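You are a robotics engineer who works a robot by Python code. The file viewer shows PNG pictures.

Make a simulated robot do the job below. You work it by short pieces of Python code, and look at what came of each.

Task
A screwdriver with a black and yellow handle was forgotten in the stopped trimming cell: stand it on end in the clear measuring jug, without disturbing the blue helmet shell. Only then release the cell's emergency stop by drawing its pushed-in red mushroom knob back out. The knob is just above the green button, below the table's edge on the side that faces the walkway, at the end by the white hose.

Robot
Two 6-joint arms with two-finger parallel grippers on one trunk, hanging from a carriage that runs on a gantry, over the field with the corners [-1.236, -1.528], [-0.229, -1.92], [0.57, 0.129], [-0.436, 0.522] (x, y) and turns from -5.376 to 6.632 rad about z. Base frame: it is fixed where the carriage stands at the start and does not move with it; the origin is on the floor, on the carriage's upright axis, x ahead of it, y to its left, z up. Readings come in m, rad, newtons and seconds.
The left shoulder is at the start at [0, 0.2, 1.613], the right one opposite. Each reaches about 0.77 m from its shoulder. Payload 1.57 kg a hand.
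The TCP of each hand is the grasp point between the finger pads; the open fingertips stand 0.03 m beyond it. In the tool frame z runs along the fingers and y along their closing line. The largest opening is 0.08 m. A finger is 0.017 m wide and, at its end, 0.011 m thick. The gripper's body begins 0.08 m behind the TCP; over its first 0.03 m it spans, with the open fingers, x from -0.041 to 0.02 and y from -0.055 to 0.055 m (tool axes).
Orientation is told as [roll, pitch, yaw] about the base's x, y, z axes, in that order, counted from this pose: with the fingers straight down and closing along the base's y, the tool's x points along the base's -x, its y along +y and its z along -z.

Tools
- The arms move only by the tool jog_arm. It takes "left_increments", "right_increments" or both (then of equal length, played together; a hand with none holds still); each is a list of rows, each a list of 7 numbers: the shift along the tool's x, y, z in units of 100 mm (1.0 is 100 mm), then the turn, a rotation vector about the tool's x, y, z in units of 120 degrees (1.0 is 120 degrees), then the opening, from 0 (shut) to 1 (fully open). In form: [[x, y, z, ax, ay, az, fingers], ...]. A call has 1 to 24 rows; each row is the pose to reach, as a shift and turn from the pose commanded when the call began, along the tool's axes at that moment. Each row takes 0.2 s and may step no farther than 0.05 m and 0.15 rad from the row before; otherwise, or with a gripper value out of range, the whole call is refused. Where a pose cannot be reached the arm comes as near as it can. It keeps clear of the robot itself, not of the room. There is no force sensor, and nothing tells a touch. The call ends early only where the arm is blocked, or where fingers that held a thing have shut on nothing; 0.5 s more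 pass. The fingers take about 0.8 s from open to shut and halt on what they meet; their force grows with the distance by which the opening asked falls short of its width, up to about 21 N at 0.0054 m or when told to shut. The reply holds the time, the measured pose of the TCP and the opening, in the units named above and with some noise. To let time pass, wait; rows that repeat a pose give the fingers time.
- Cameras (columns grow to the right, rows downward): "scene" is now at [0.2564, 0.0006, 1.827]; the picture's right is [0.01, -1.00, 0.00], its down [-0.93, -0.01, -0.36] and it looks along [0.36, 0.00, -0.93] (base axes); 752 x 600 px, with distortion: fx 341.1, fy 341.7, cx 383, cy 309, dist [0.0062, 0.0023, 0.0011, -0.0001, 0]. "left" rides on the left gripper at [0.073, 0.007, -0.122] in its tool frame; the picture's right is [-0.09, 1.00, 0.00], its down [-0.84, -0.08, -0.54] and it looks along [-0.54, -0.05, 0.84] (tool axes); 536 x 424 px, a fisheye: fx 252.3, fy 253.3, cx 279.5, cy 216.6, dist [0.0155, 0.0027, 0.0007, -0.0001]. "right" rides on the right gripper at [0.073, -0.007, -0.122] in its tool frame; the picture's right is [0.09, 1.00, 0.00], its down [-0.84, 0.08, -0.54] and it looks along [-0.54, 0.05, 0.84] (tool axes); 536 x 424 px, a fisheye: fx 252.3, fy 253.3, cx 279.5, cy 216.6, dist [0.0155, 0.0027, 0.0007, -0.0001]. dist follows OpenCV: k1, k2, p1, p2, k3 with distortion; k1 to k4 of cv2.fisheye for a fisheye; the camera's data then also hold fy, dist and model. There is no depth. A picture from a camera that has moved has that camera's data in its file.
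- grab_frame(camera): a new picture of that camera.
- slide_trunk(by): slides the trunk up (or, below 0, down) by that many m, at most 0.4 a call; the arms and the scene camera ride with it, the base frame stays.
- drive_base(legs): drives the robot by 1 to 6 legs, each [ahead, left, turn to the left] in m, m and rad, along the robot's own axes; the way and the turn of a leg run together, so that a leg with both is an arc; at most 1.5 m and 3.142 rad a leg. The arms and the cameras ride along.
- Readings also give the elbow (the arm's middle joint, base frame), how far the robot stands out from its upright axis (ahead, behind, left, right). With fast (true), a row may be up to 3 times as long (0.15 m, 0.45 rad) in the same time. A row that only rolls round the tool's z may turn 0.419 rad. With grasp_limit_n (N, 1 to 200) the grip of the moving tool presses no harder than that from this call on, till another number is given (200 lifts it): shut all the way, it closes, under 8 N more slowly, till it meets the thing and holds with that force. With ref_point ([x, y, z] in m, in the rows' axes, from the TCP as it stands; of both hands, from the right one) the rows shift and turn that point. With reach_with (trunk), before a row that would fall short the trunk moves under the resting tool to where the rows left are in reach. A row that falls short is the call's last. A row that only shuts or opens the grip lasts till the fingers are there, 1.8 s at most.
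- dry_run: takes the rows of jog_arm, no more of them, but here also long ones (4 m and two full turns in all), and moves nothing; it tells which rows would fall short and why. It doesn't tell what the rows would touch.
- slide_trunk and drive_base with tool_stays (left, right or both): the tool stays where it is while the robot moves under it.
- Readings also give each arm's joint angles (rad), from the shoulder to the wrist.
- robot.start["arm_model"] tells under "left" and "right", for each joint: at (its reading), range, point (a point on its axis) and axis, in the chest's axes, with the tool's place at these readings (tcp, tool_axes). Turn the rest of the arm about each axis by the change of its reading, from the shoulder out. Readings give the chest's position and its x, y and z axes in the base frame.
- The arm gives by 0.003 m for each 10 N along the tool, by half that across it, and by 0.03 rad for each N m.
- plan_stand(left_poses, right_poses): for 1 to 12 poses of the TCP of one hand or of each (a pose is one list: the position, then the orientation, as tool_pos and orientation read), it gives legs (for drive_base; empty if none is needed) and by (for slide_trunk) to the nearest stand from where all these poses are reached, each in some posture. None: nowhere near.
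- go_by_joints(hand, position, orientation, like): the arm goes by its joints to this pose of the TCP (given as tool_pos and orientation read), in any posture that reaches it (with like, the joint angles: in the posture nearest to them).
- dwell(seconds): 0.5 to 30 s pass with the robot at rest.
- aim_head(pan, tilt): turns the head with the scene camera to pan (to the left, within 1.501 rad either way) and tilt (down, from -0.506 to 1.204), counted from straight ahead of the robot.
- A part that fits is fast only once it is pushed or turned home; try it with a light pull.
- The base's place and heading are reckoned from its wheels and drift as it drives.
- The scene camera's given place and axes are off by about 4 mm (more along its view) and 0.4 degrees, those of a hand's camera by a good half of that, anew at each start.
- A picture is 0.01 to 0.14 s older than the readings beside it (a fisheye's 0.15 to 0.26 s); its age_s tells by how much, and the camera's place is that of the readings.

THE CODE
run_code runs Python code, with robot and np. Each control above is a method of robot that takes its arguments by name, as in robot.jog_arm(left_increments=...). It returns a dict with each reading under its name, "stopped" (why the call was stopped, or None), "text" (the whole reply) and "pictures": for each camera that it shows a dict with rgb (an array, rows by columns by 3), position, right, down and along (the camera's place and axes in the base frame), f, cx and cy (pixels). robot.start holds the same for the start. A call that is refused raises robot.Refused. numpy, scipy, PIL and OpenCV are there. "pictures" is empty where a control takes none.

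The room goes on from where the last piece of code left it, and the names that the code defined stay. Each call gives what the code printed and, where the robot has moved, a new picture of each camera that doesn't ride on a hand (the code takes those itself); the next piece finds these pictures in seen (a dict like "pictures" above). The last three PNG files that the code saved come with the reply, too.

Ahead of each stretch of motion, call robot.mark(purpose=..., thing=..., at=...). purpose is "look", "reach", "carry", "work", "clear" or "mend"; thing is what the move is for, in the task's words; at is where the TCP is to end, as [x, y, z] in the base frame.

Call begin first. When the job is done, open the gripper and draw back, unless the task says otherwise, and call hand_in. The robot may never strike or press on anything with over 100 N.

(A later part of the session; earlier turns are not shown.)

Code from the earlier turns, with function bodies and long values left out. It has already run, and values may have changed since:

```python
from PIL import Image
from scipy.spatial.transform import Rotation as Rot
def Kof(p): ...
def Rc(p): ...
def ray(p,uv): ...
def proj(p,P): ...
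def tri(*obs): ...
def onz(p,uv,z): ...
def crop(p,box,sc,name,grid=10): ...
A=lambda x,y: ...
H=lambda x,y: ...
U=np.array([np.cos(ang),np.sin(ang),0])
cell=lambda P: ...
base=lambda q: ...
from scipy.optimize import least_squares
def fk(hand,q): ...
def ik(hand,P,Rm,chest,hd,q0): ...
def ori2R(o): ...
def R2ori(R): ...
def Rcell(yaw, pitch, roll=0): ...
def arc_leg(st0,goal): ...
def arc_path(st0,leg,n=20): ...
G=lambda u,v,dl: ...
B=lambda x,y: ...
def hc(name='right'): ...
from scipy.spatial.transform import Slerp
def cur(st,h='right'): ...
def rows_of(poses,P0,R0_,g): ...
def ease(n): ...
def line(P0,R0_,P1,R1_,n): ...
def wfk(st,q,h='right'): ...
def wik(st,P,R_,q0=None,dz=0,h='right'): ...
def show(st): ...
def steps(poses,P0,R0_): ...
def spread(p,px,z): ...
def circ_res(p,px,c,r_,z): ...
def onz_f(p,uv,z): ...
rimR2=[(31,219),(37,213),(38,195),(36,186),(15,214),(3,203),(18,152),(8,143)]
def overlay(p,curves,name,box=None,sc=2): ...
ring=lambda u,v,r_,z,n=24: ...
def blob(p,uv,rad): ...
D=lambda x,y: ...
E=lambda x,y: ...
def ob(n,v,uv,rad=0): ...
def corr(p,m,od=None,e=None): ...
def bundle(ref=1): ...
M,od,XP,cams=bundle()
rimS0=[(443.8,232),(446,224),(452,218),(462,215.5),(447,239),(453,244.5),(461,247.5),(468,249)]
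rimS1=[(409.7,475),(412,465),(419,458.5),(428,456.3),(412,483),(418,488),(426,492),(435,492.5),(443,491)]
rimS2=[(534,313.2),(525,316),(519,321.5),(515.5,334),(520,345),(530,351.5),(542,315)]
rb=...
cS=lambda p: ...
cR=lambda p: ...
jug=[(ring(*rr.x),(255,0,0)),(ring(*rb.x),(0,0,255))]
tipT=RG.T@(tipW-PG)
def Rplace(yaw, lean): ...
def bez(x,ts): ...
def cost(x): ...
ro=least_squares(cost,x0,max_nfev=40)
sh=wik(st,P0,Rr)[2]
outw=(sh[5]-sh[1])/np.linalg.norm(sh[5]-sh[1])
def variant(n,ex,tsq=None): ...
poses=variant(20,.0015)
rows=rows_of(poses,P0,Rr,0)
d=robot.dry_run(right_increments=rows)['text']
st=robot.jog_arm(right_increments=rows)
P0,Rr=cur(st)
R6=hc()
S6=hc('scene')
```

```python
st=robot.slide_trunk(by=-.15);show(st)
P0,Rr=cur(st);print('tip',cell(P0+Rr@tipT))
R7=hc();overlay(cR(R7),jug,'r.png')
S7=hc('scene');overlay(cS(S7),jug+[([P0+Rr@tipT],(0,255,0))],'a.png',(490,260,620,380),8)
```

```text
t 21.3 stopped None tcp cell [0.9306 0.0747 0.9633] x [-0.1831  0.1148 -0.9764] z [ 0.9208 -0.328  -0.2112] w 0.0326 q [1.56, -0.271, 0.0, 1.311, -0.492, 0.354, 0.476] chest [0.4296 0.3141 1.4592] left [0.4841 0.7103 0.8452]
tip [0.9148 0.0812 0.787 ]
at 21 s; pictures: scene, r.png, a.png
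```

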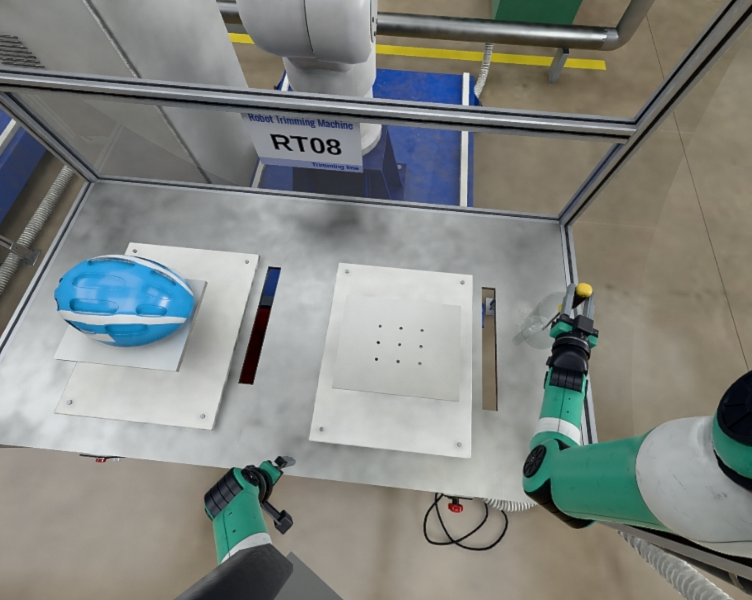

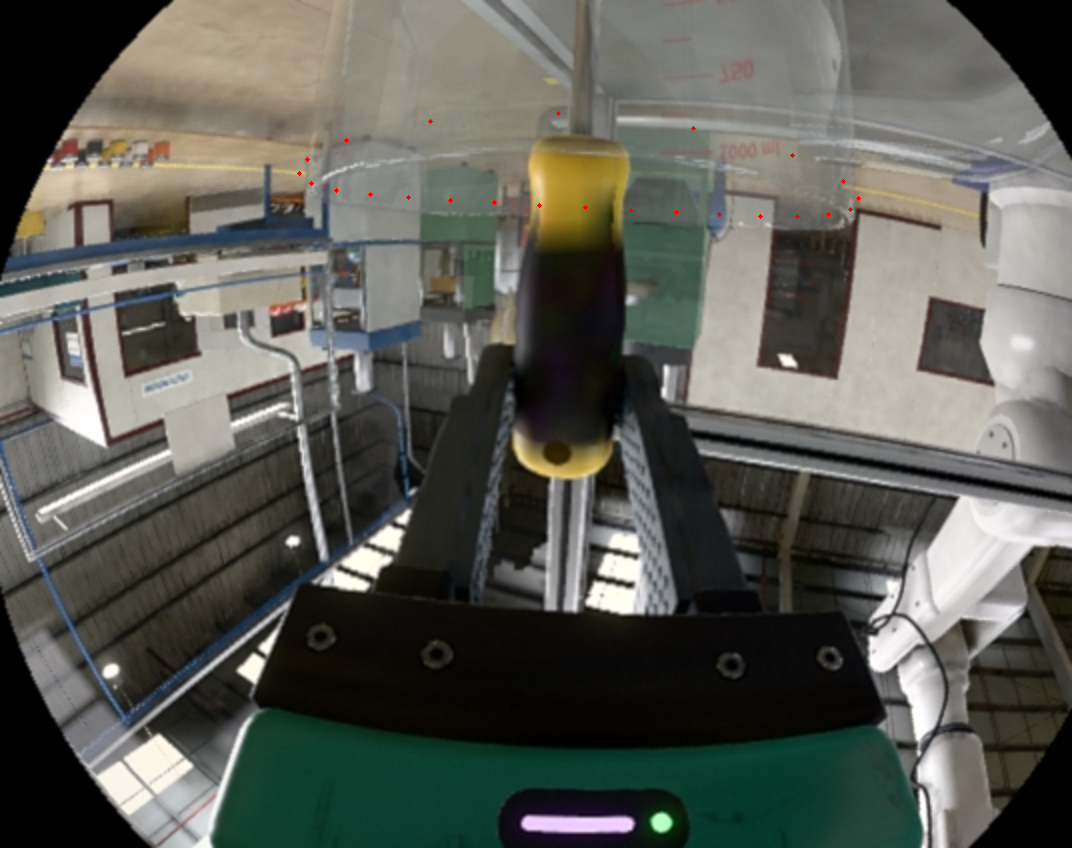

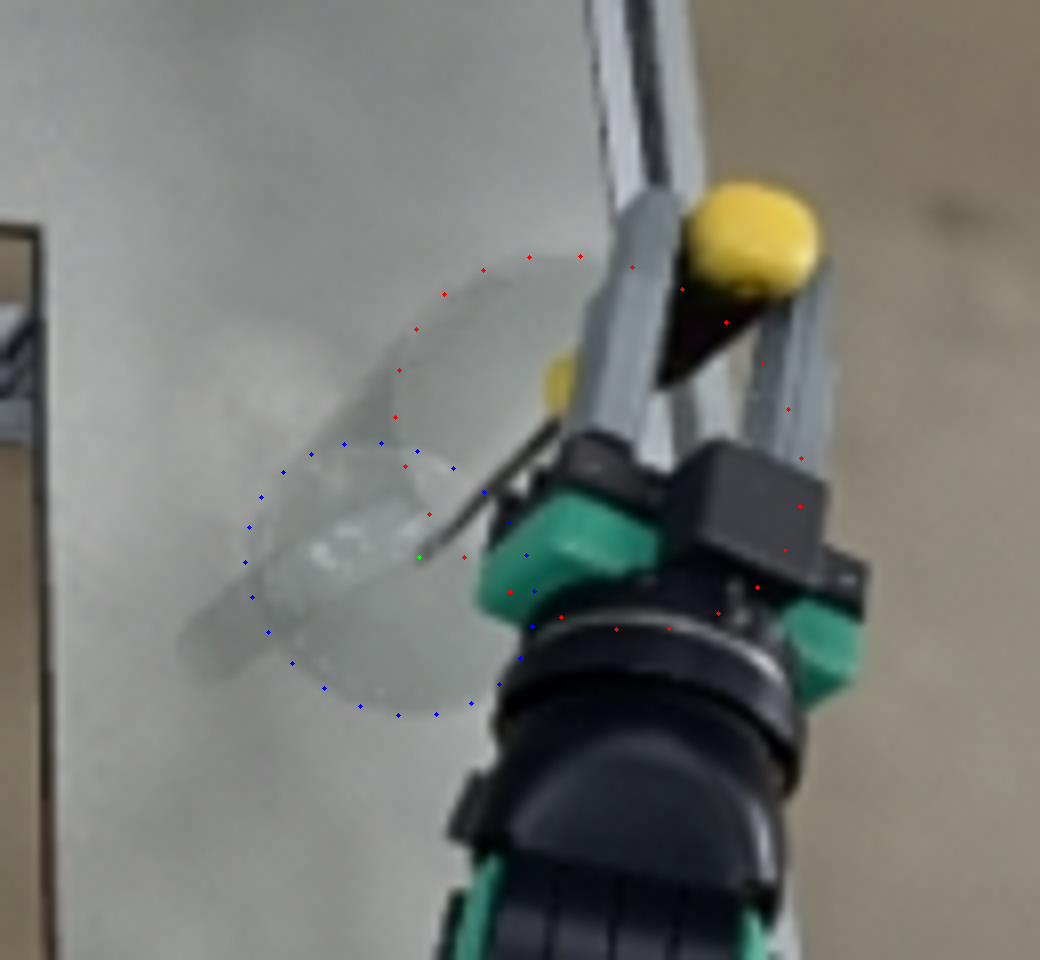

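```python
rimR7=[H(*a) for a in[(322,180),(360,167),(440,156),(520,152),(660,159),(760,175),(820,198),(845,221),(800,229),(700,224),(480,212),(400,205)]]
def pixres(p,px,x):
    pr=proj(p,ring(*x,n=720));return [np.linalg.norm(pr-np.array(a),axis=1).min() for a in px]
rr2=least_squares(lambda x:sum([pixres(p,px,x) for p,px in((cams['R2'],rimR2),(cams['S2'],rimS2),(cams['S0'],rimS0),(cams['S1'],rimS1),(cR(R7),rimR7))],[]),[.916,.079,.058,.907],diff_step=1e-3,loss='soft_l1');print(rr2.x.round(4),np.round(rr2.fun[-12:],1))
J=rr2.x;dirL=np.array([np.cos(np.radians(-18)),np.sin(np.radians(-18))])
tipG=base([*(J[:2]-.004*dirL),.763]);lean=np.degrees(np.arctan2(J[2]-.002-.0167-.002+.004,J[3]-.763));print(lean)
Rp=Rplace(-18,lean);Pp=tipG-Rp@tipT
print(cell(Pp),'cam',cell(Pp+Rp@[.073,-.007,-.122]))
poses=line(P0,Rr,Pp,Rp,5);rows=rows_of(poses,P0,Rr,0)
d=robot.dry_run(right_increments=rows)['text'];print(d);assert d.startswith('every') and 14<lean<18 and np.linalg.norm(J[:2]-[.916,.079])<.005
robot.mark(purpose="carry",thing="screwdriver",at=Pp.tolist())
st=robot.jog_arm(right_increments=rows);show(st)
jug=[(ring(*J),(255,0,0)),(ring(*rb.x),(0,0,255))]
P0,Rr=cur(st);print('tip',cell(P0+Rr@tipT))
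R8=hc();overlay(cR(R8),jug,'r.png')
S8=hc('scene');overlay(cS(S8),jug+[([P0+Rr@tipT],(0,255,0))],'a.png',(490,260,620,380),8)
```

```text
[0.9151 0.0793 0.0588 0.906 ] [0.8 0.9 2.5 2.9 2.2 0.8 1.6 3.  0.4 0.4 0.4 1.9]
16.402120623279416
[0.9406 0.071  0.9374] cam [0.8082 0.1099 0.9024]
every row is in reach
t 23.0 stopped None tcp cell [0.942  0.0687 0.9399] x [-0.2622  0.1206 -0.9574] z [ 0.9107 -0.2971 -0.2869] w 0.0326 q [1.578, -0.202, 0.0, 1.222, -0.686, 0.325, 0.632] chest [0.4301 0.3138 1.4592] left [0.4861 0.7084 0.8448]
tip [0.9123 0.0768 0.7654]
at 23 s; pictures: scene, r.png, a.png
```

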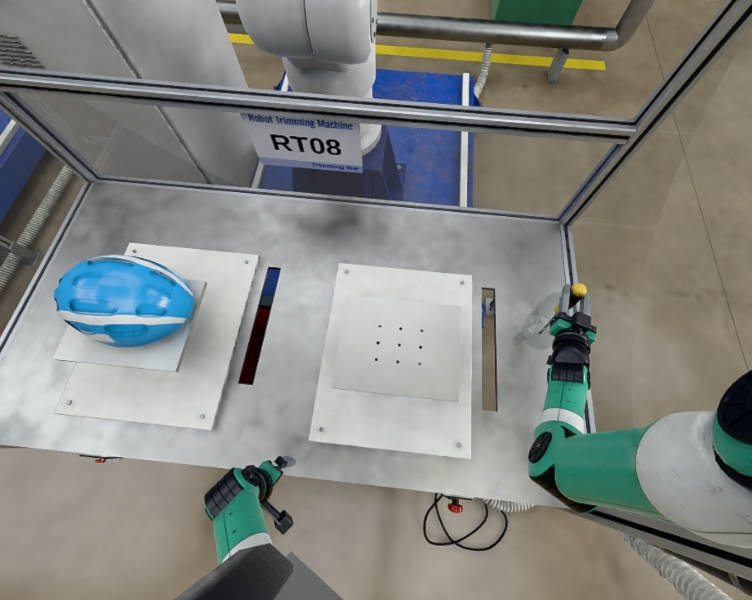

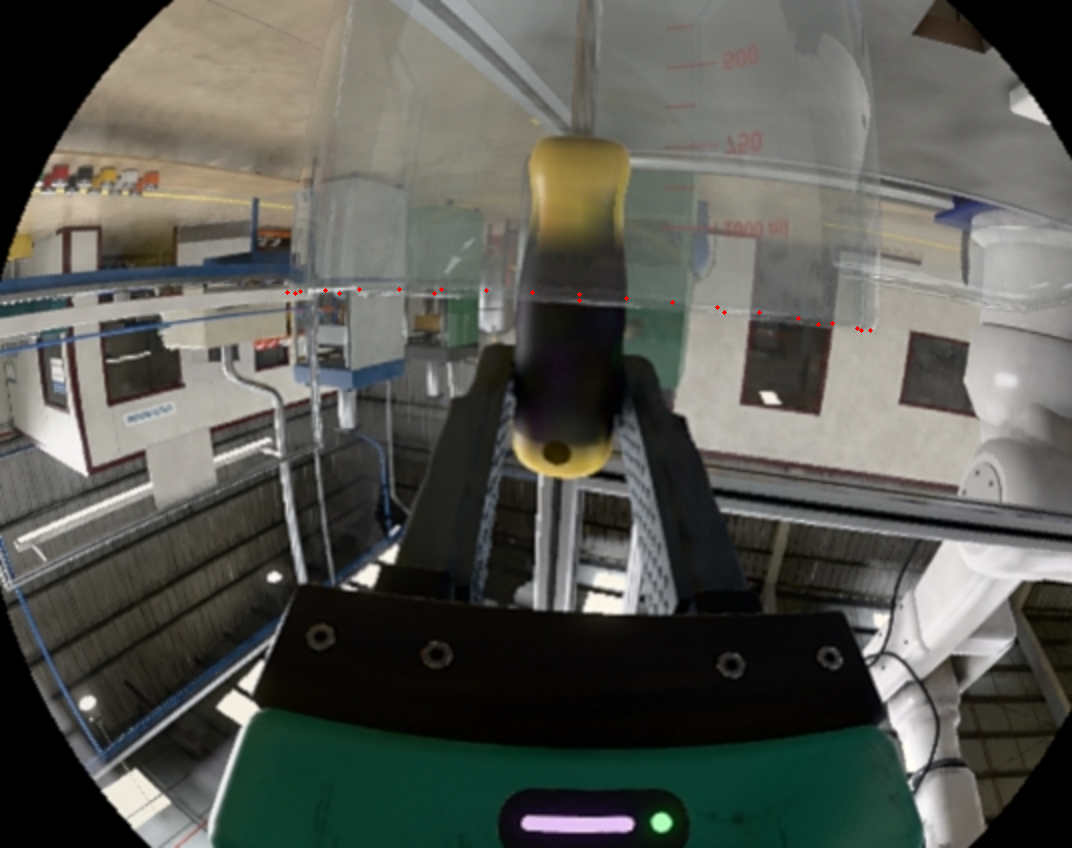

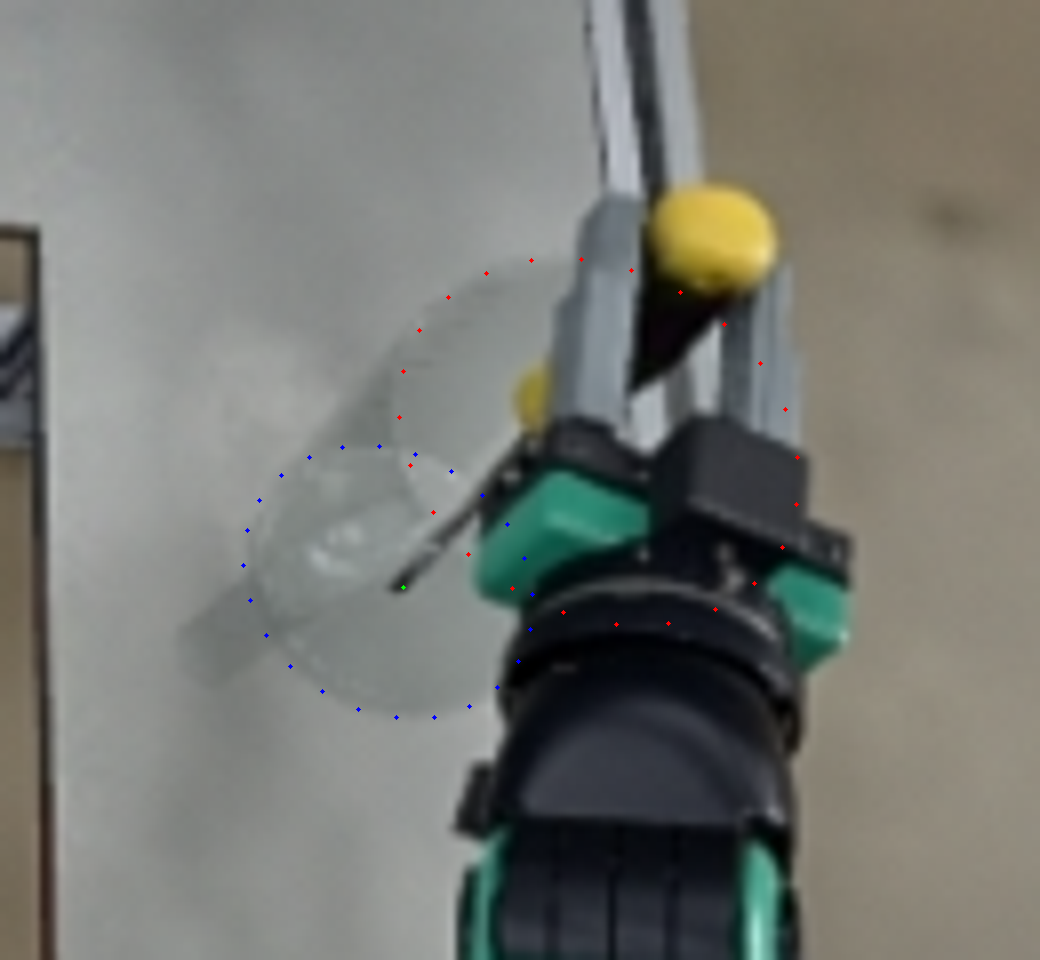

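```python
robot.mark(purpose="clear",thing="screwdriver",at=P0.tolist())
st=robot.jog_arm(right_increments=[[.01,0,0,0,0,0,.42],[.01,0,0,0,0,0,.52],[.01,0,0,0,0,0,.8]]);show(st)
R9=hc();overlay(cR(R9),jug,'r.png')
S9=hc('scene');overlay(cS(S9),jug,'a.png',(490,260,620,380),8)
crop(S9,(420,475,500,535),12,'b.png')
```

```text
t 24.2 stopped None tcp cell [0.9403 0.0709 0.935 ] x [-0.2646  0.1269 -0.956 ] z [ 0.9101 -0.2949 -0.291 ] w 0.0637 q [1.585, -0.199, 0.0, 1.203, -0.689, 0.337, 0.634] chest [0.4296 0.3141 1.4591] left [0.4834 0.7092 0.8454]
at 24 s; pictures: scene, r.png, a.png, b.png
```

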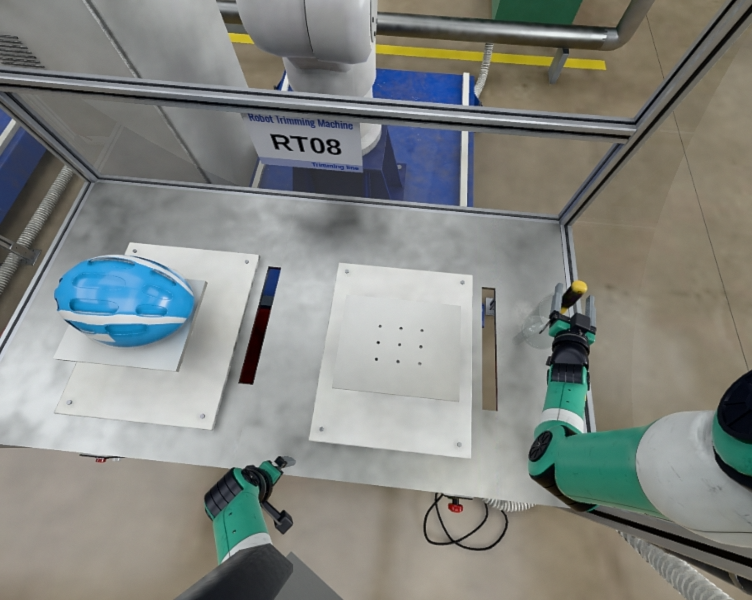

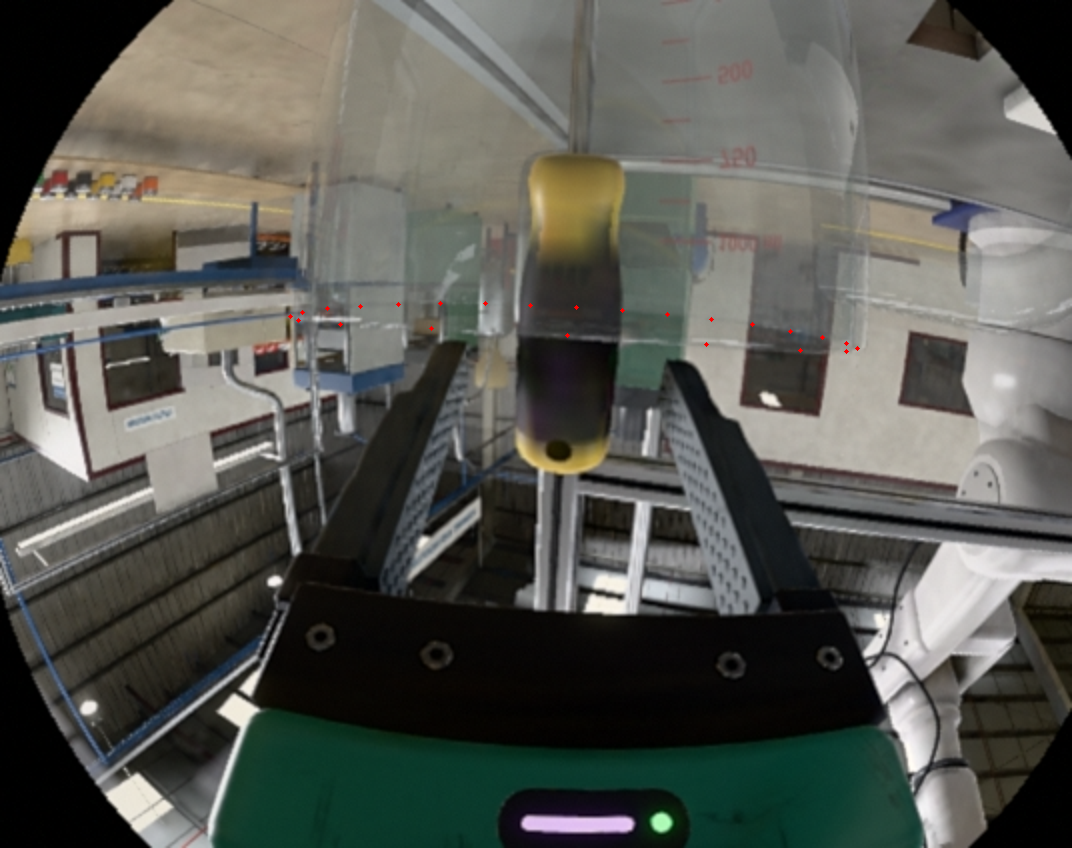

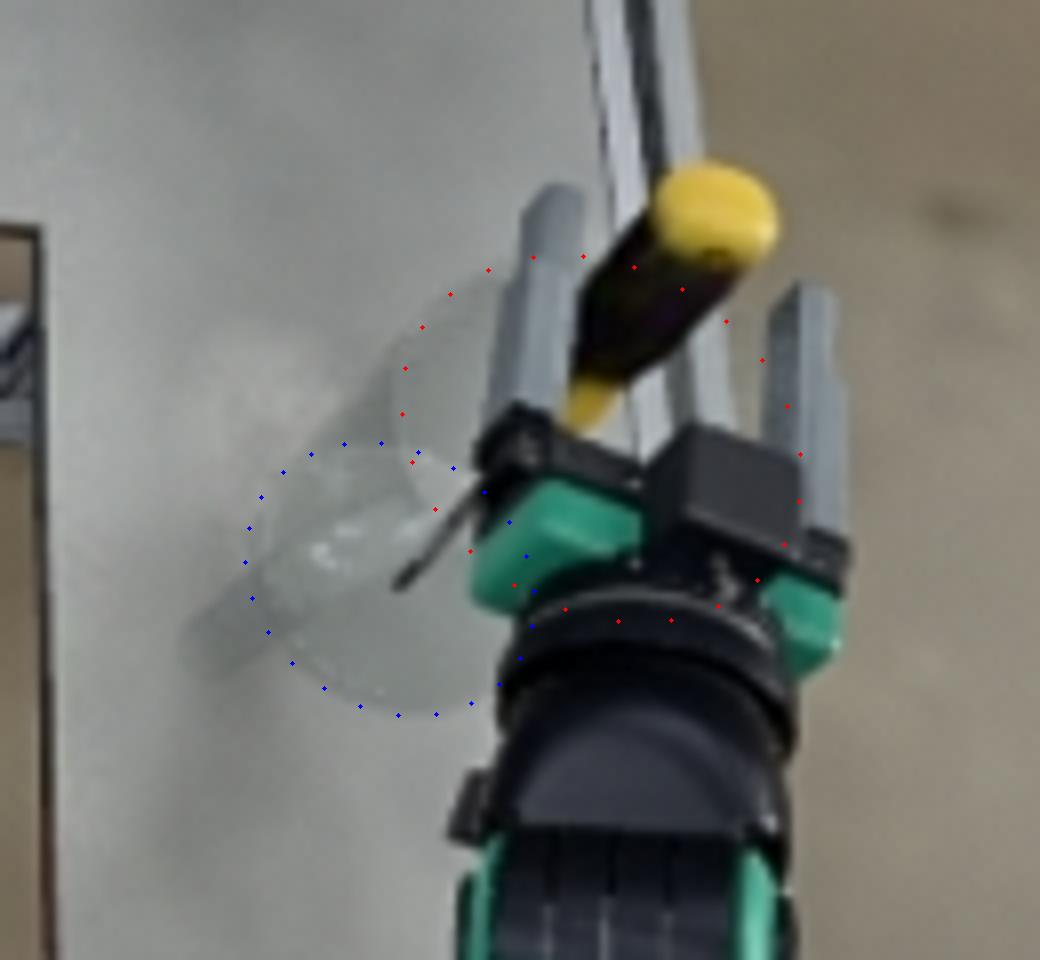

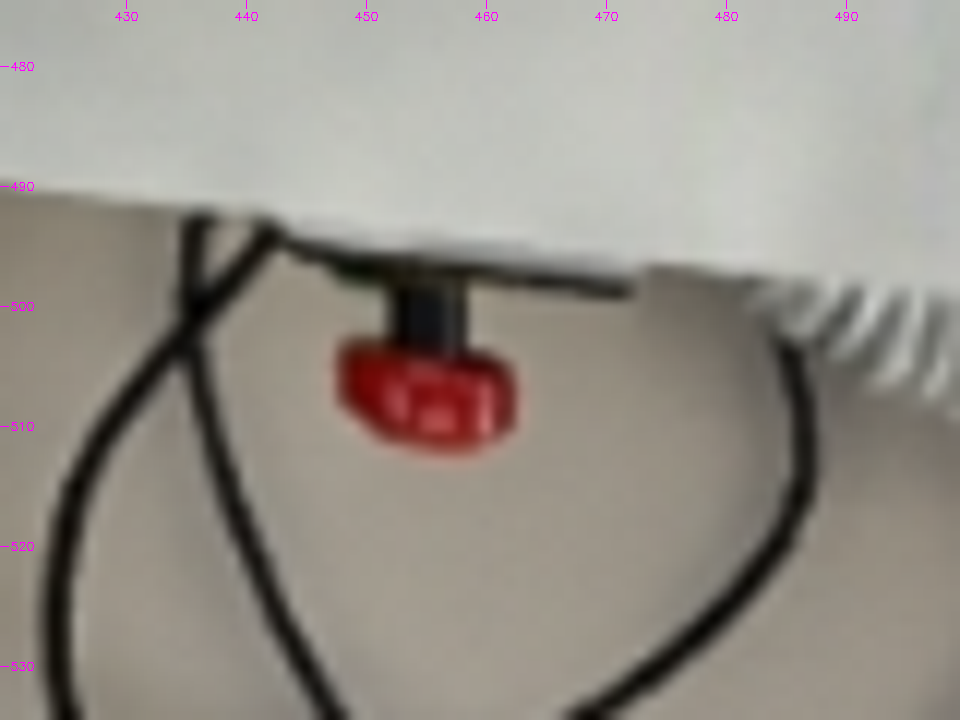

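```python
P0,Rr=cur(st);P3=base([.925,.278,.99]);R3_=Rcell(0,90)
Pb=P0-.048*Rr[:,2]
poses=[(P0-d*Rr[:,2],Rr) for d in(.012,.03)]
sl=Slerp([0,1],Rot.from_matrix([Rr,R3_]))
c0,c1,c2=P0-.03*Rr[:,2],P0-.085*Rr[:,2],base([.905,.17,.985])
for t in np.linspace(0,1,11)[1:]:
    t=1-(1-t)**1.25
    poses.append(((1-t)**3*c0+3*t*(1-t)**2*c1+3*t*t*(1-t)*c2+t**3*P3,sl(t**2).as_matrix()))
q=st['right_joint angles']
for P,R_ in poses:
    q,e,pts=wik(st,P,R_,q0=q);print(q.round(2),round(e,4),'tcp',cell(P),'Rtip',cell(P+R_@[0,-.035,.03]),'cam',cell(P+R_@[.073,-.007,-.122]))
print(steps(poses,P0,Rr));rows=rows_of(poses,P0,Rr,.8);print(robot.dry_run(right_increments=rows)['text'])
```

```text
[ 1.6  -0.24  0.    1.25 -0.73  0.34  0.67] 0.0 tcp [0.9294 0.0744 0.9385] Rtip [0.9455 0.0324 0.9285] cam [0.7968 0.113  0.9039]
[ 1.63 -0.3   0.    1.33 -0.83  0.35  0.76] 0.0 tcp [0.913  0.0797 0.9437] Rtip [0.9291 0.0377 0.9337] cam [0.7804 0.1183 0.9092]
[ 1.65 -0.36  0.    1.39 -0.88  0.36  0.8 ] 0.0 tcp [0.8985 0.0883 0.95  ] Rtip [0.9149 0.0464 0.9401] cam [0.7659 0.1262 0.9148]
[ 1.61 -0.41  0.    1.44 -0.8   0.35  0.74] 0.0 tcp [0.8912 0.1015 0.9566] Rtip [0.9083 0.0598 0.9471] cam [0.7585 0.1374 0.9197]
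[ 1.51 -0.44  0.    1.46 -0.57  0.33  0.54] 0.0 tcp [0.8894 0.1186 0.9632] Rtip [0.9076 0.0772 0.9543] cam [0.7568 0.1513 0.9234]
[ 1.35 -0.45  0.    1.47 -0.17  0.33  0.19] 0.0 tcp [0.8917 0.1388 0.9695] Rtip [0.9113 0.0979 0.9614] cam [0.7592 0.1673 0.9258]
[ 1.15 -0.45  0.    1.46  0.28  0.38 -0.21] 0.0 tcp [0.8966 0.1615 0.9751] Rtip [0.9179 0.1213 0.9681] cam [0.7647 0.1849 0.927 ]
[ 0.95 -0.44  0.    1.44  0.59  0.48 -0.46] 0.0 tcp [0.9029 0.186  0.98  ] Rtip [0.9261 0.1466 0.9742] cam [0.772  0.2034 0.9267]
[ 0.78 -0.41  0.    1.39  0.75  0.6  -0.58] 0.0 tcp [0.9097 0.2113 0.984 ] Rtip [0.9348 0.173  0.9796] cam [0.7804 0.2223 0.9253]
[ 0.64 -0.37  0.    1.33  0.82  0.7  -0.63] 0.0 tcp [0.9161 0.2365 0.987 ] Rtip [0.9431 0.1993 0.9842] cam [0.789  0.2409 0.9229]
[ 0.54 -0.32  0.    1.26  0.83  0.78 -0.63] 0.0 tcp [0.9214 0.2601 0.989 ] Rtip [0.9502 0.2241 0.9877] cam [0.7971 0.258  0.9198]
[ 0.48 -0.28  0.    1.2   0.82  0.84 -0.62] 0.0 tcp [0.925 0.278 0.99 ] Rtip [0.955 0.243 0.99 ] cam [0.803 0.271 0.917]
(np.float64(0.026528852907684787), 0.0632364870595344)
every row is in reach
at 24 s; pictures: scene
```

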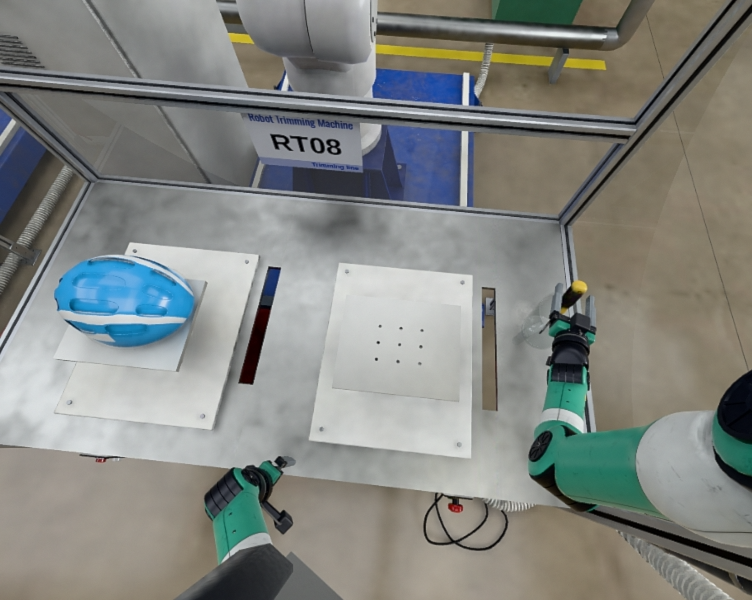

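```python
robot.mark(purpose="clear",thing="screwdriver",at=P3.tolist())
st=robot.jog_arm(right_increments=rows);show(st)
R10=hc();overlay(cR(R10),jug,'r.png')
S10=hc('scene');overlay(cS(S10),jug,'a.png',(490,260,620,380),8)
for nm,a in(('backL',(447.7,503)),('backR',(462,505.3)),('front',(455.5,512.3)),('face',(455,497.5)),('left',(447.5,506)),('right',(462.6,508))): print(nm,cell(onz(cS(S9),a,.646)))
```

```text
t 27.1 stopped None tcp cell [0.9256 0.2785 0.9896] x [ 0.0034  0.0017 -1.    ] z [ 1.     -0.0042  0.0034] w 0.0637 q [0.461, -0.274, 0.0, 1.189, 0.834, 0.857, -0.627] chest [0.4296 0.3141 1.4591] left [0.4835 0.7092 0.8453]
backL [0.4549 0.2969 0.646 ]
backR [0.4536 0.2592 0.646 ]
front [0.4359 0.2758 0.646 ]
face [0.4697 0.2779 0.646 ]
left [0.448  0.2972 0.646 ]
right [0.4476 0.2575 0.646 ]
at 27 s; pictures: scene, r.png, a.png
```

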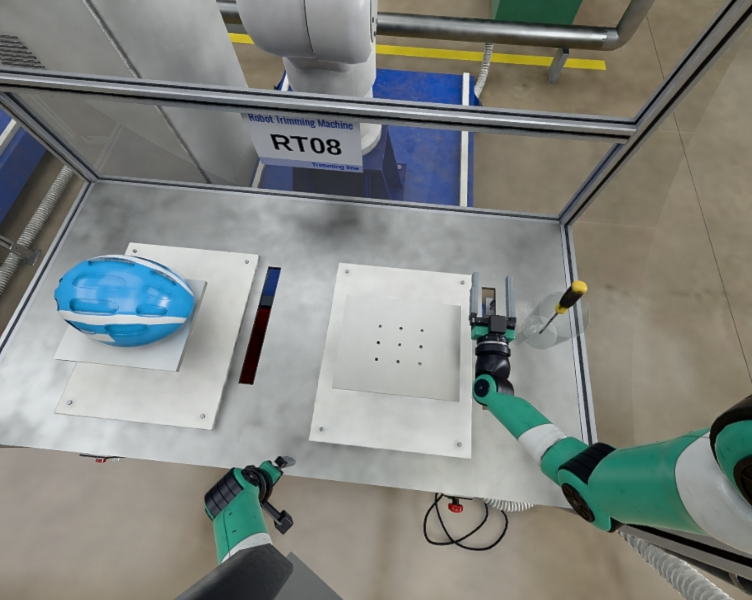

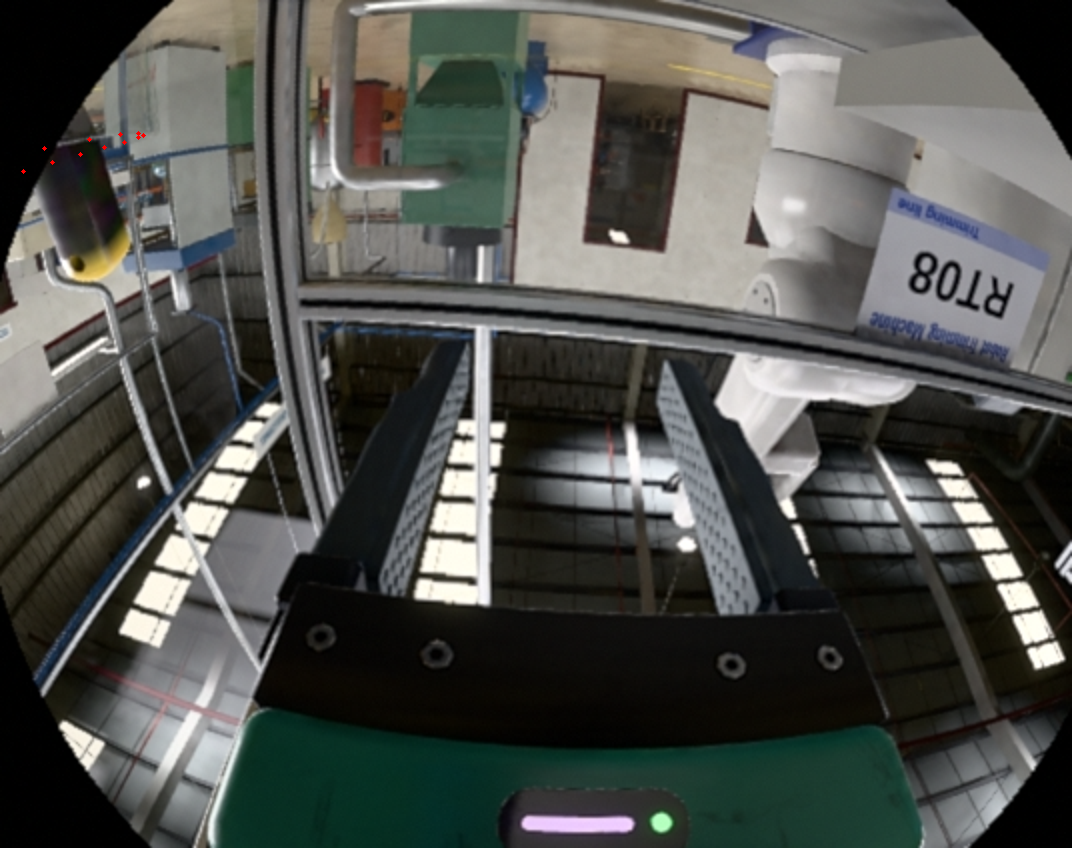

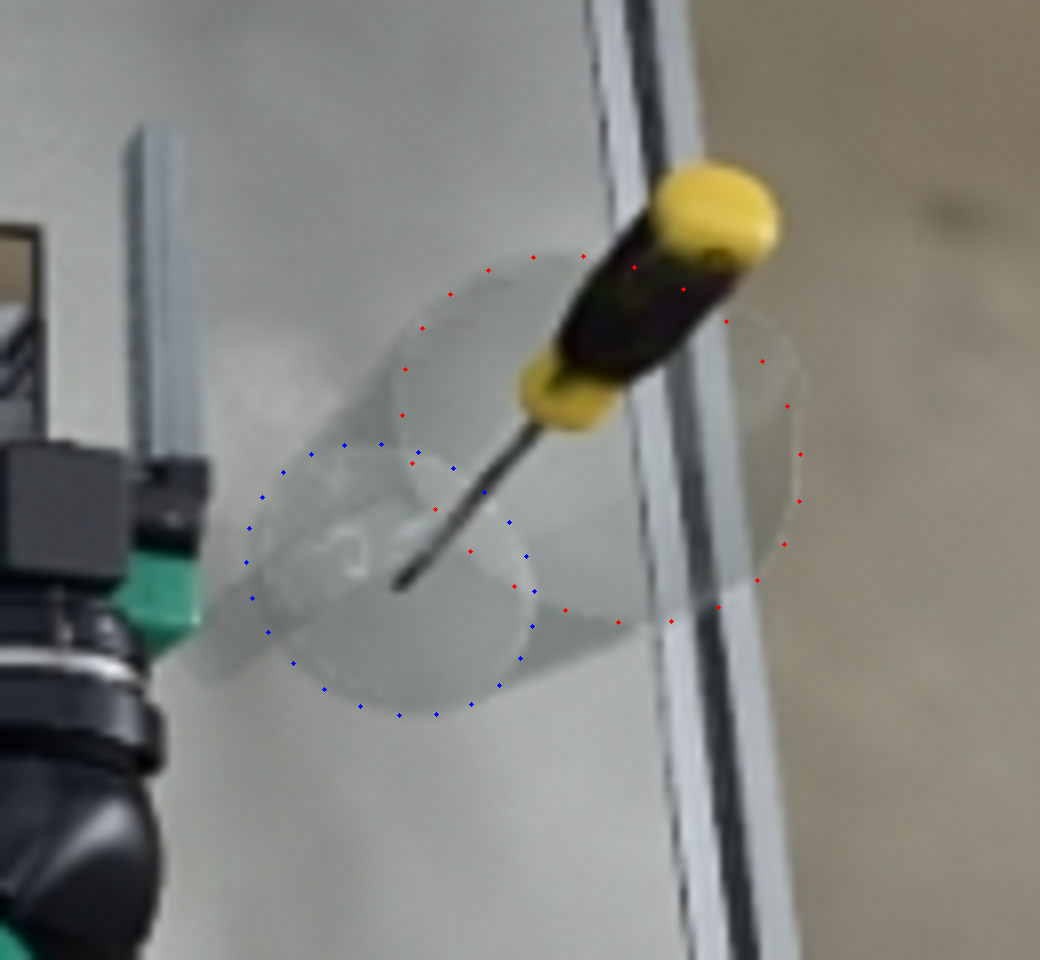

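```python
robot.mark(purpose="reach",thing="red mushroom knob",at=base([.432,.278,.646]).tolist())
s0=st['robot x, y, heading'];g=np.array(s0);g[:2]+=-.56*U[:2]
st=robot.drive_base(legs=[arc_leg(s0,g)]);show(st)
S11=hc('scene');L11=hc('left')
P0,Rr=cur(st);assert st['stopped'] is None and cell(P0)[0]<.38
st=robot.slide_trunk(by=float(.645-P0[2]));show(st)
R12=hc();S12=hc('scene')
vring=lambda u,v,z,r_,n=24:np.array([base([u,v+r_*np.cos(t),z+r_*np.sin(t)]) for t in np.linspace(0,2*np.pi,n,endpoint=False)])
kn=[(vring(.448,.2775,.6455,.02),(0,255,255))]
overlay(cR(R12),kn,'r.png')
c=proj(cS(S12),base([.45,.2775,.6455]))[0].astype(int);print(c)
crop(S12,(c[0]-50,c[1]-50,c[0]+50,c[1]+60),9,'a.png')
```

```text
t 30.5 stopped None tcp cell [0.3649 0.2802 0.9888] x [ 1.6e-03  8.0e-04 -1.0e+00] z [ 1.0e+00 -2.0e-04  1.6e-03] w 0.0637 q [0.464, -0.276, 0.0, 1.192, 0.831, 0.852, -0.625] chest [-0.1292  0.3164  1.4596] left [-0.0752  0.7103  0.8451]
t 34.9 stopped None tcp cell [0.365  0.2803 0.6472] x [ 0.0025  0.0012 -1.    ] z [ 1.0e+00 -2.0e-04  2.5e-03] w 0.0637 q [0.466, -0.278, 0.0, 1.199, 0.833, 0.848, -0.628] chest [-0.1293  0.3154  1.115 ] left [-0.0751  0.7104  0.5002]
[492 254]
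at 35 s; pictures: scene, r.png, a.png
```

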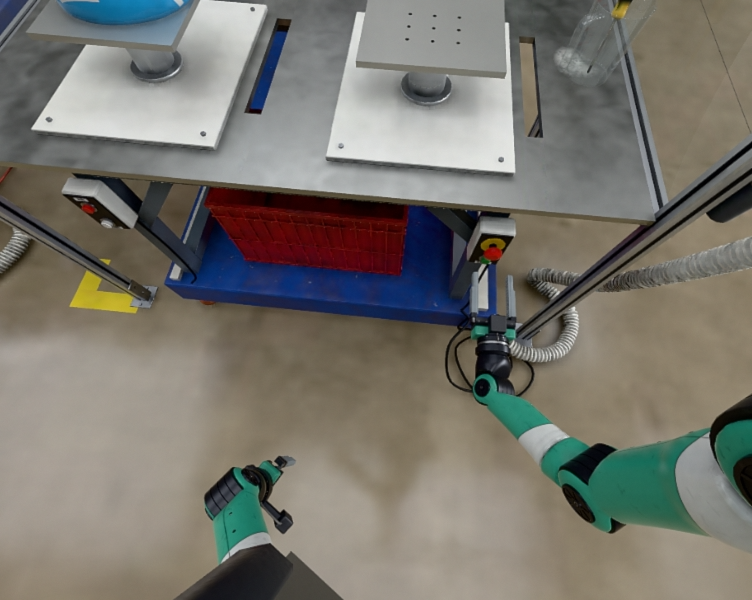

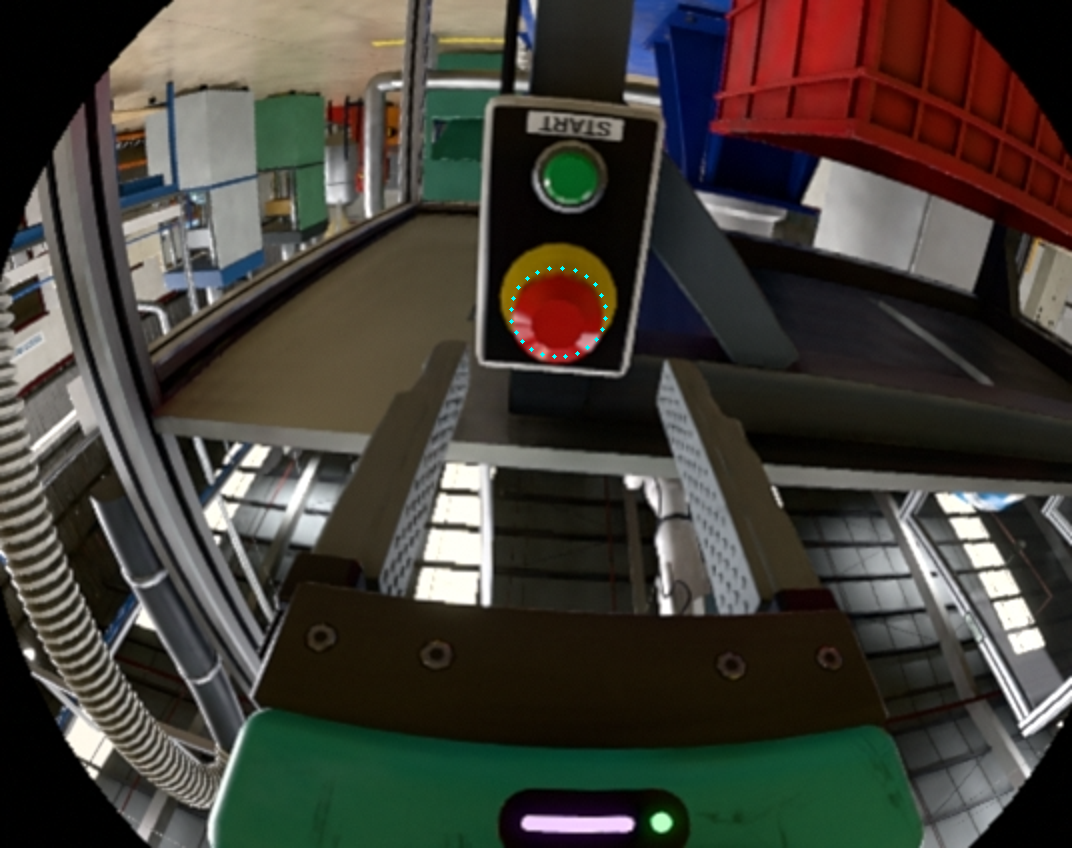

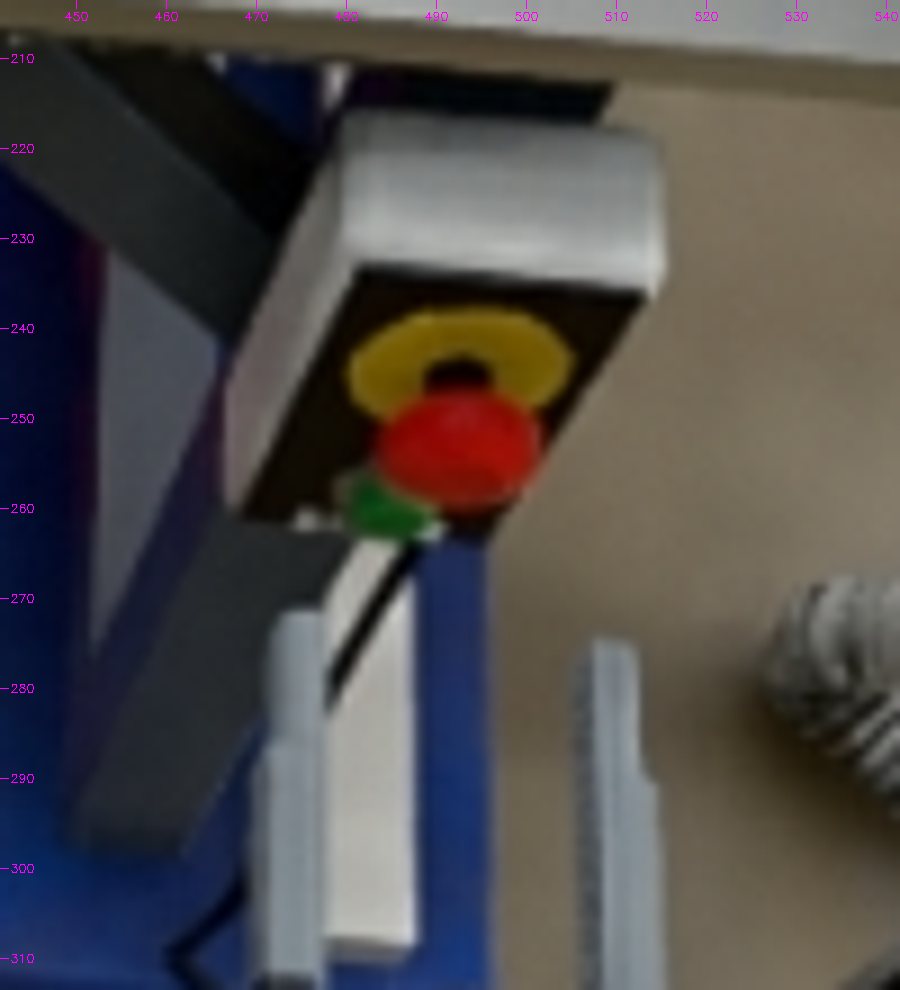

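```python
cr,cs=cR(R12),cS(S12)
for nm,a,b in(('head',(557,319),(492.4,253.0)),('front',(556,324),(492.5,256.5)),('yellow',(558,296),(492.6,244.8)),('green',(569,176),(484.5,260.3)),('panelTL',(620,370),(481.3,233)),('panelTR',(484,360),(513.7,236)),('ftipL',(663,363),(476.5,273.5)),('ftipR',(466,343),(505.5,276.5))):
    t=tri((cr,H(*a)),(cs,b));print(nm,cell(t[0]),t[1])
print(cell(P0 if False else cur(st)[0]))
crop(R12,(230,40,340,200),6,'a.png')
Image.fromarray(S11['rgb']).save('b.png')
```

```text
head [0.4514 0.2779 0.649 ] [0.0006, 0.0006]
front [0.4428 0.2774 0.6481] [0.0006, 0.0006]
yellow [0.4751 0.277  0.6462] [0.0002, 0.0002]
green [0.4667 0.278  0.5887] [0.0013, 0.0013]
panelTL [0.4785 0.3128 0.6832] [0.0003, 0.0003]
panelTR [0.4779 0.2423 0.684 ] [0.0005, 0.0005]
ftipL [0.3984 0.3128 0.6418] [0.0003, 0.0003]
ftipR [0.3986 0.247  0.6408] [0.0002, 0.0002]
[0.365  0.2803 0.6472]
at 35 s; pictures: a.png, b.png
```

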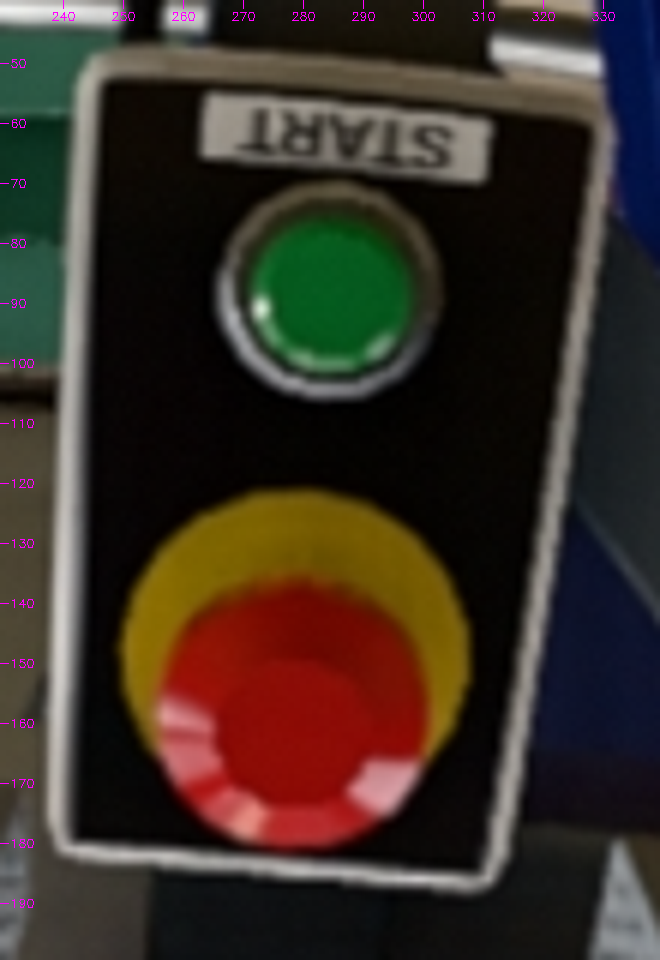

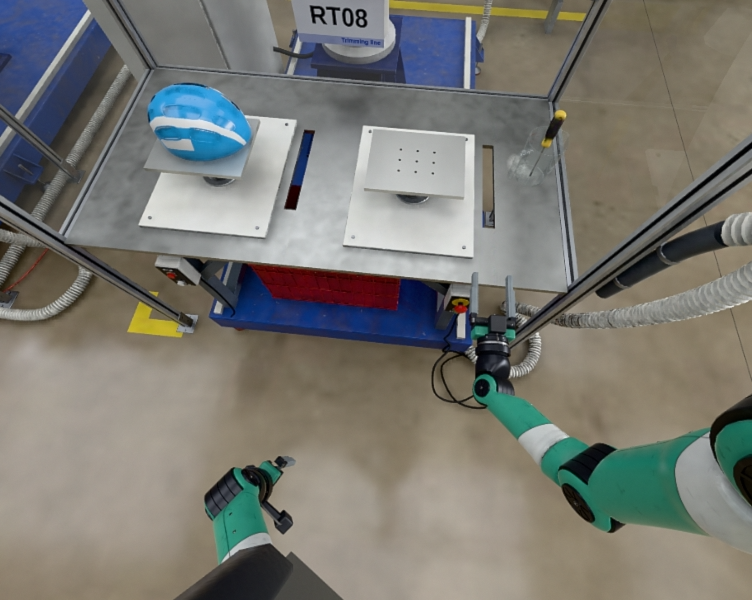

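```python
P0,Rr=cur(st);Pk=base([.4345,.278,.648]);Rk=Rcell(0,90)
rows=rows_of(line(P0,Rr,Pk,Rk,6),P0,Rr,.8)
d=robot.dry_run(right_increments=rows)['text'];print(d);assert d.startswith('every')
robot.mark(purpose="reach",thing="red mushroom knob",at=Pk.tolist())
st=robot.jog_arm(right_increments=rows);show(st)
R13=hc();S13=hc('scene');st13=st
assert np.linalg.norm(cur(st)[0]-Pk)<.004
st=robot.jog_arm(right_increments=[[0,0,0,0,0,0,0]]);show(st)
R14=hc();S14=hc('scene');st14=st
overlay(R13,[],'a.png');overlay(R14,[],'r.png');crop(S14,(442,204,542,314),9,'b.png')
```

```text
every row is in reach
t 36.7 stopped None tcp cell [0.4337 0.2776 0.6467] x [ 4.7e-03  9.0e-04 -1.0e+00] z [ 1.0e+00 -4.0e-04  4.7e-03] w 0.0637 q [0.698, -0.094, 0.0, 1.045, 0.567, 0.705, -0.452] chest [-0.1293  0.3155  1.1151] left [-0.0753  0.7103  0.4998]
t 37.8 stopped None tcp cell [0.4339 0.2777 0.6468] x [ 3.7e-03  9.0e-04 -1.0e+00] z [ 1.     -0.0014  0.0037] w 0.0388 q [0.698, -0.094, 0.0, 1.045, 0.567, 0.705, -0.454] chest [-0.1293  0.3155  1.1151] left [-0.0752  0.7103  0.4998]
at 38 s; pictures: scene, a.png, r.png, b.png
```

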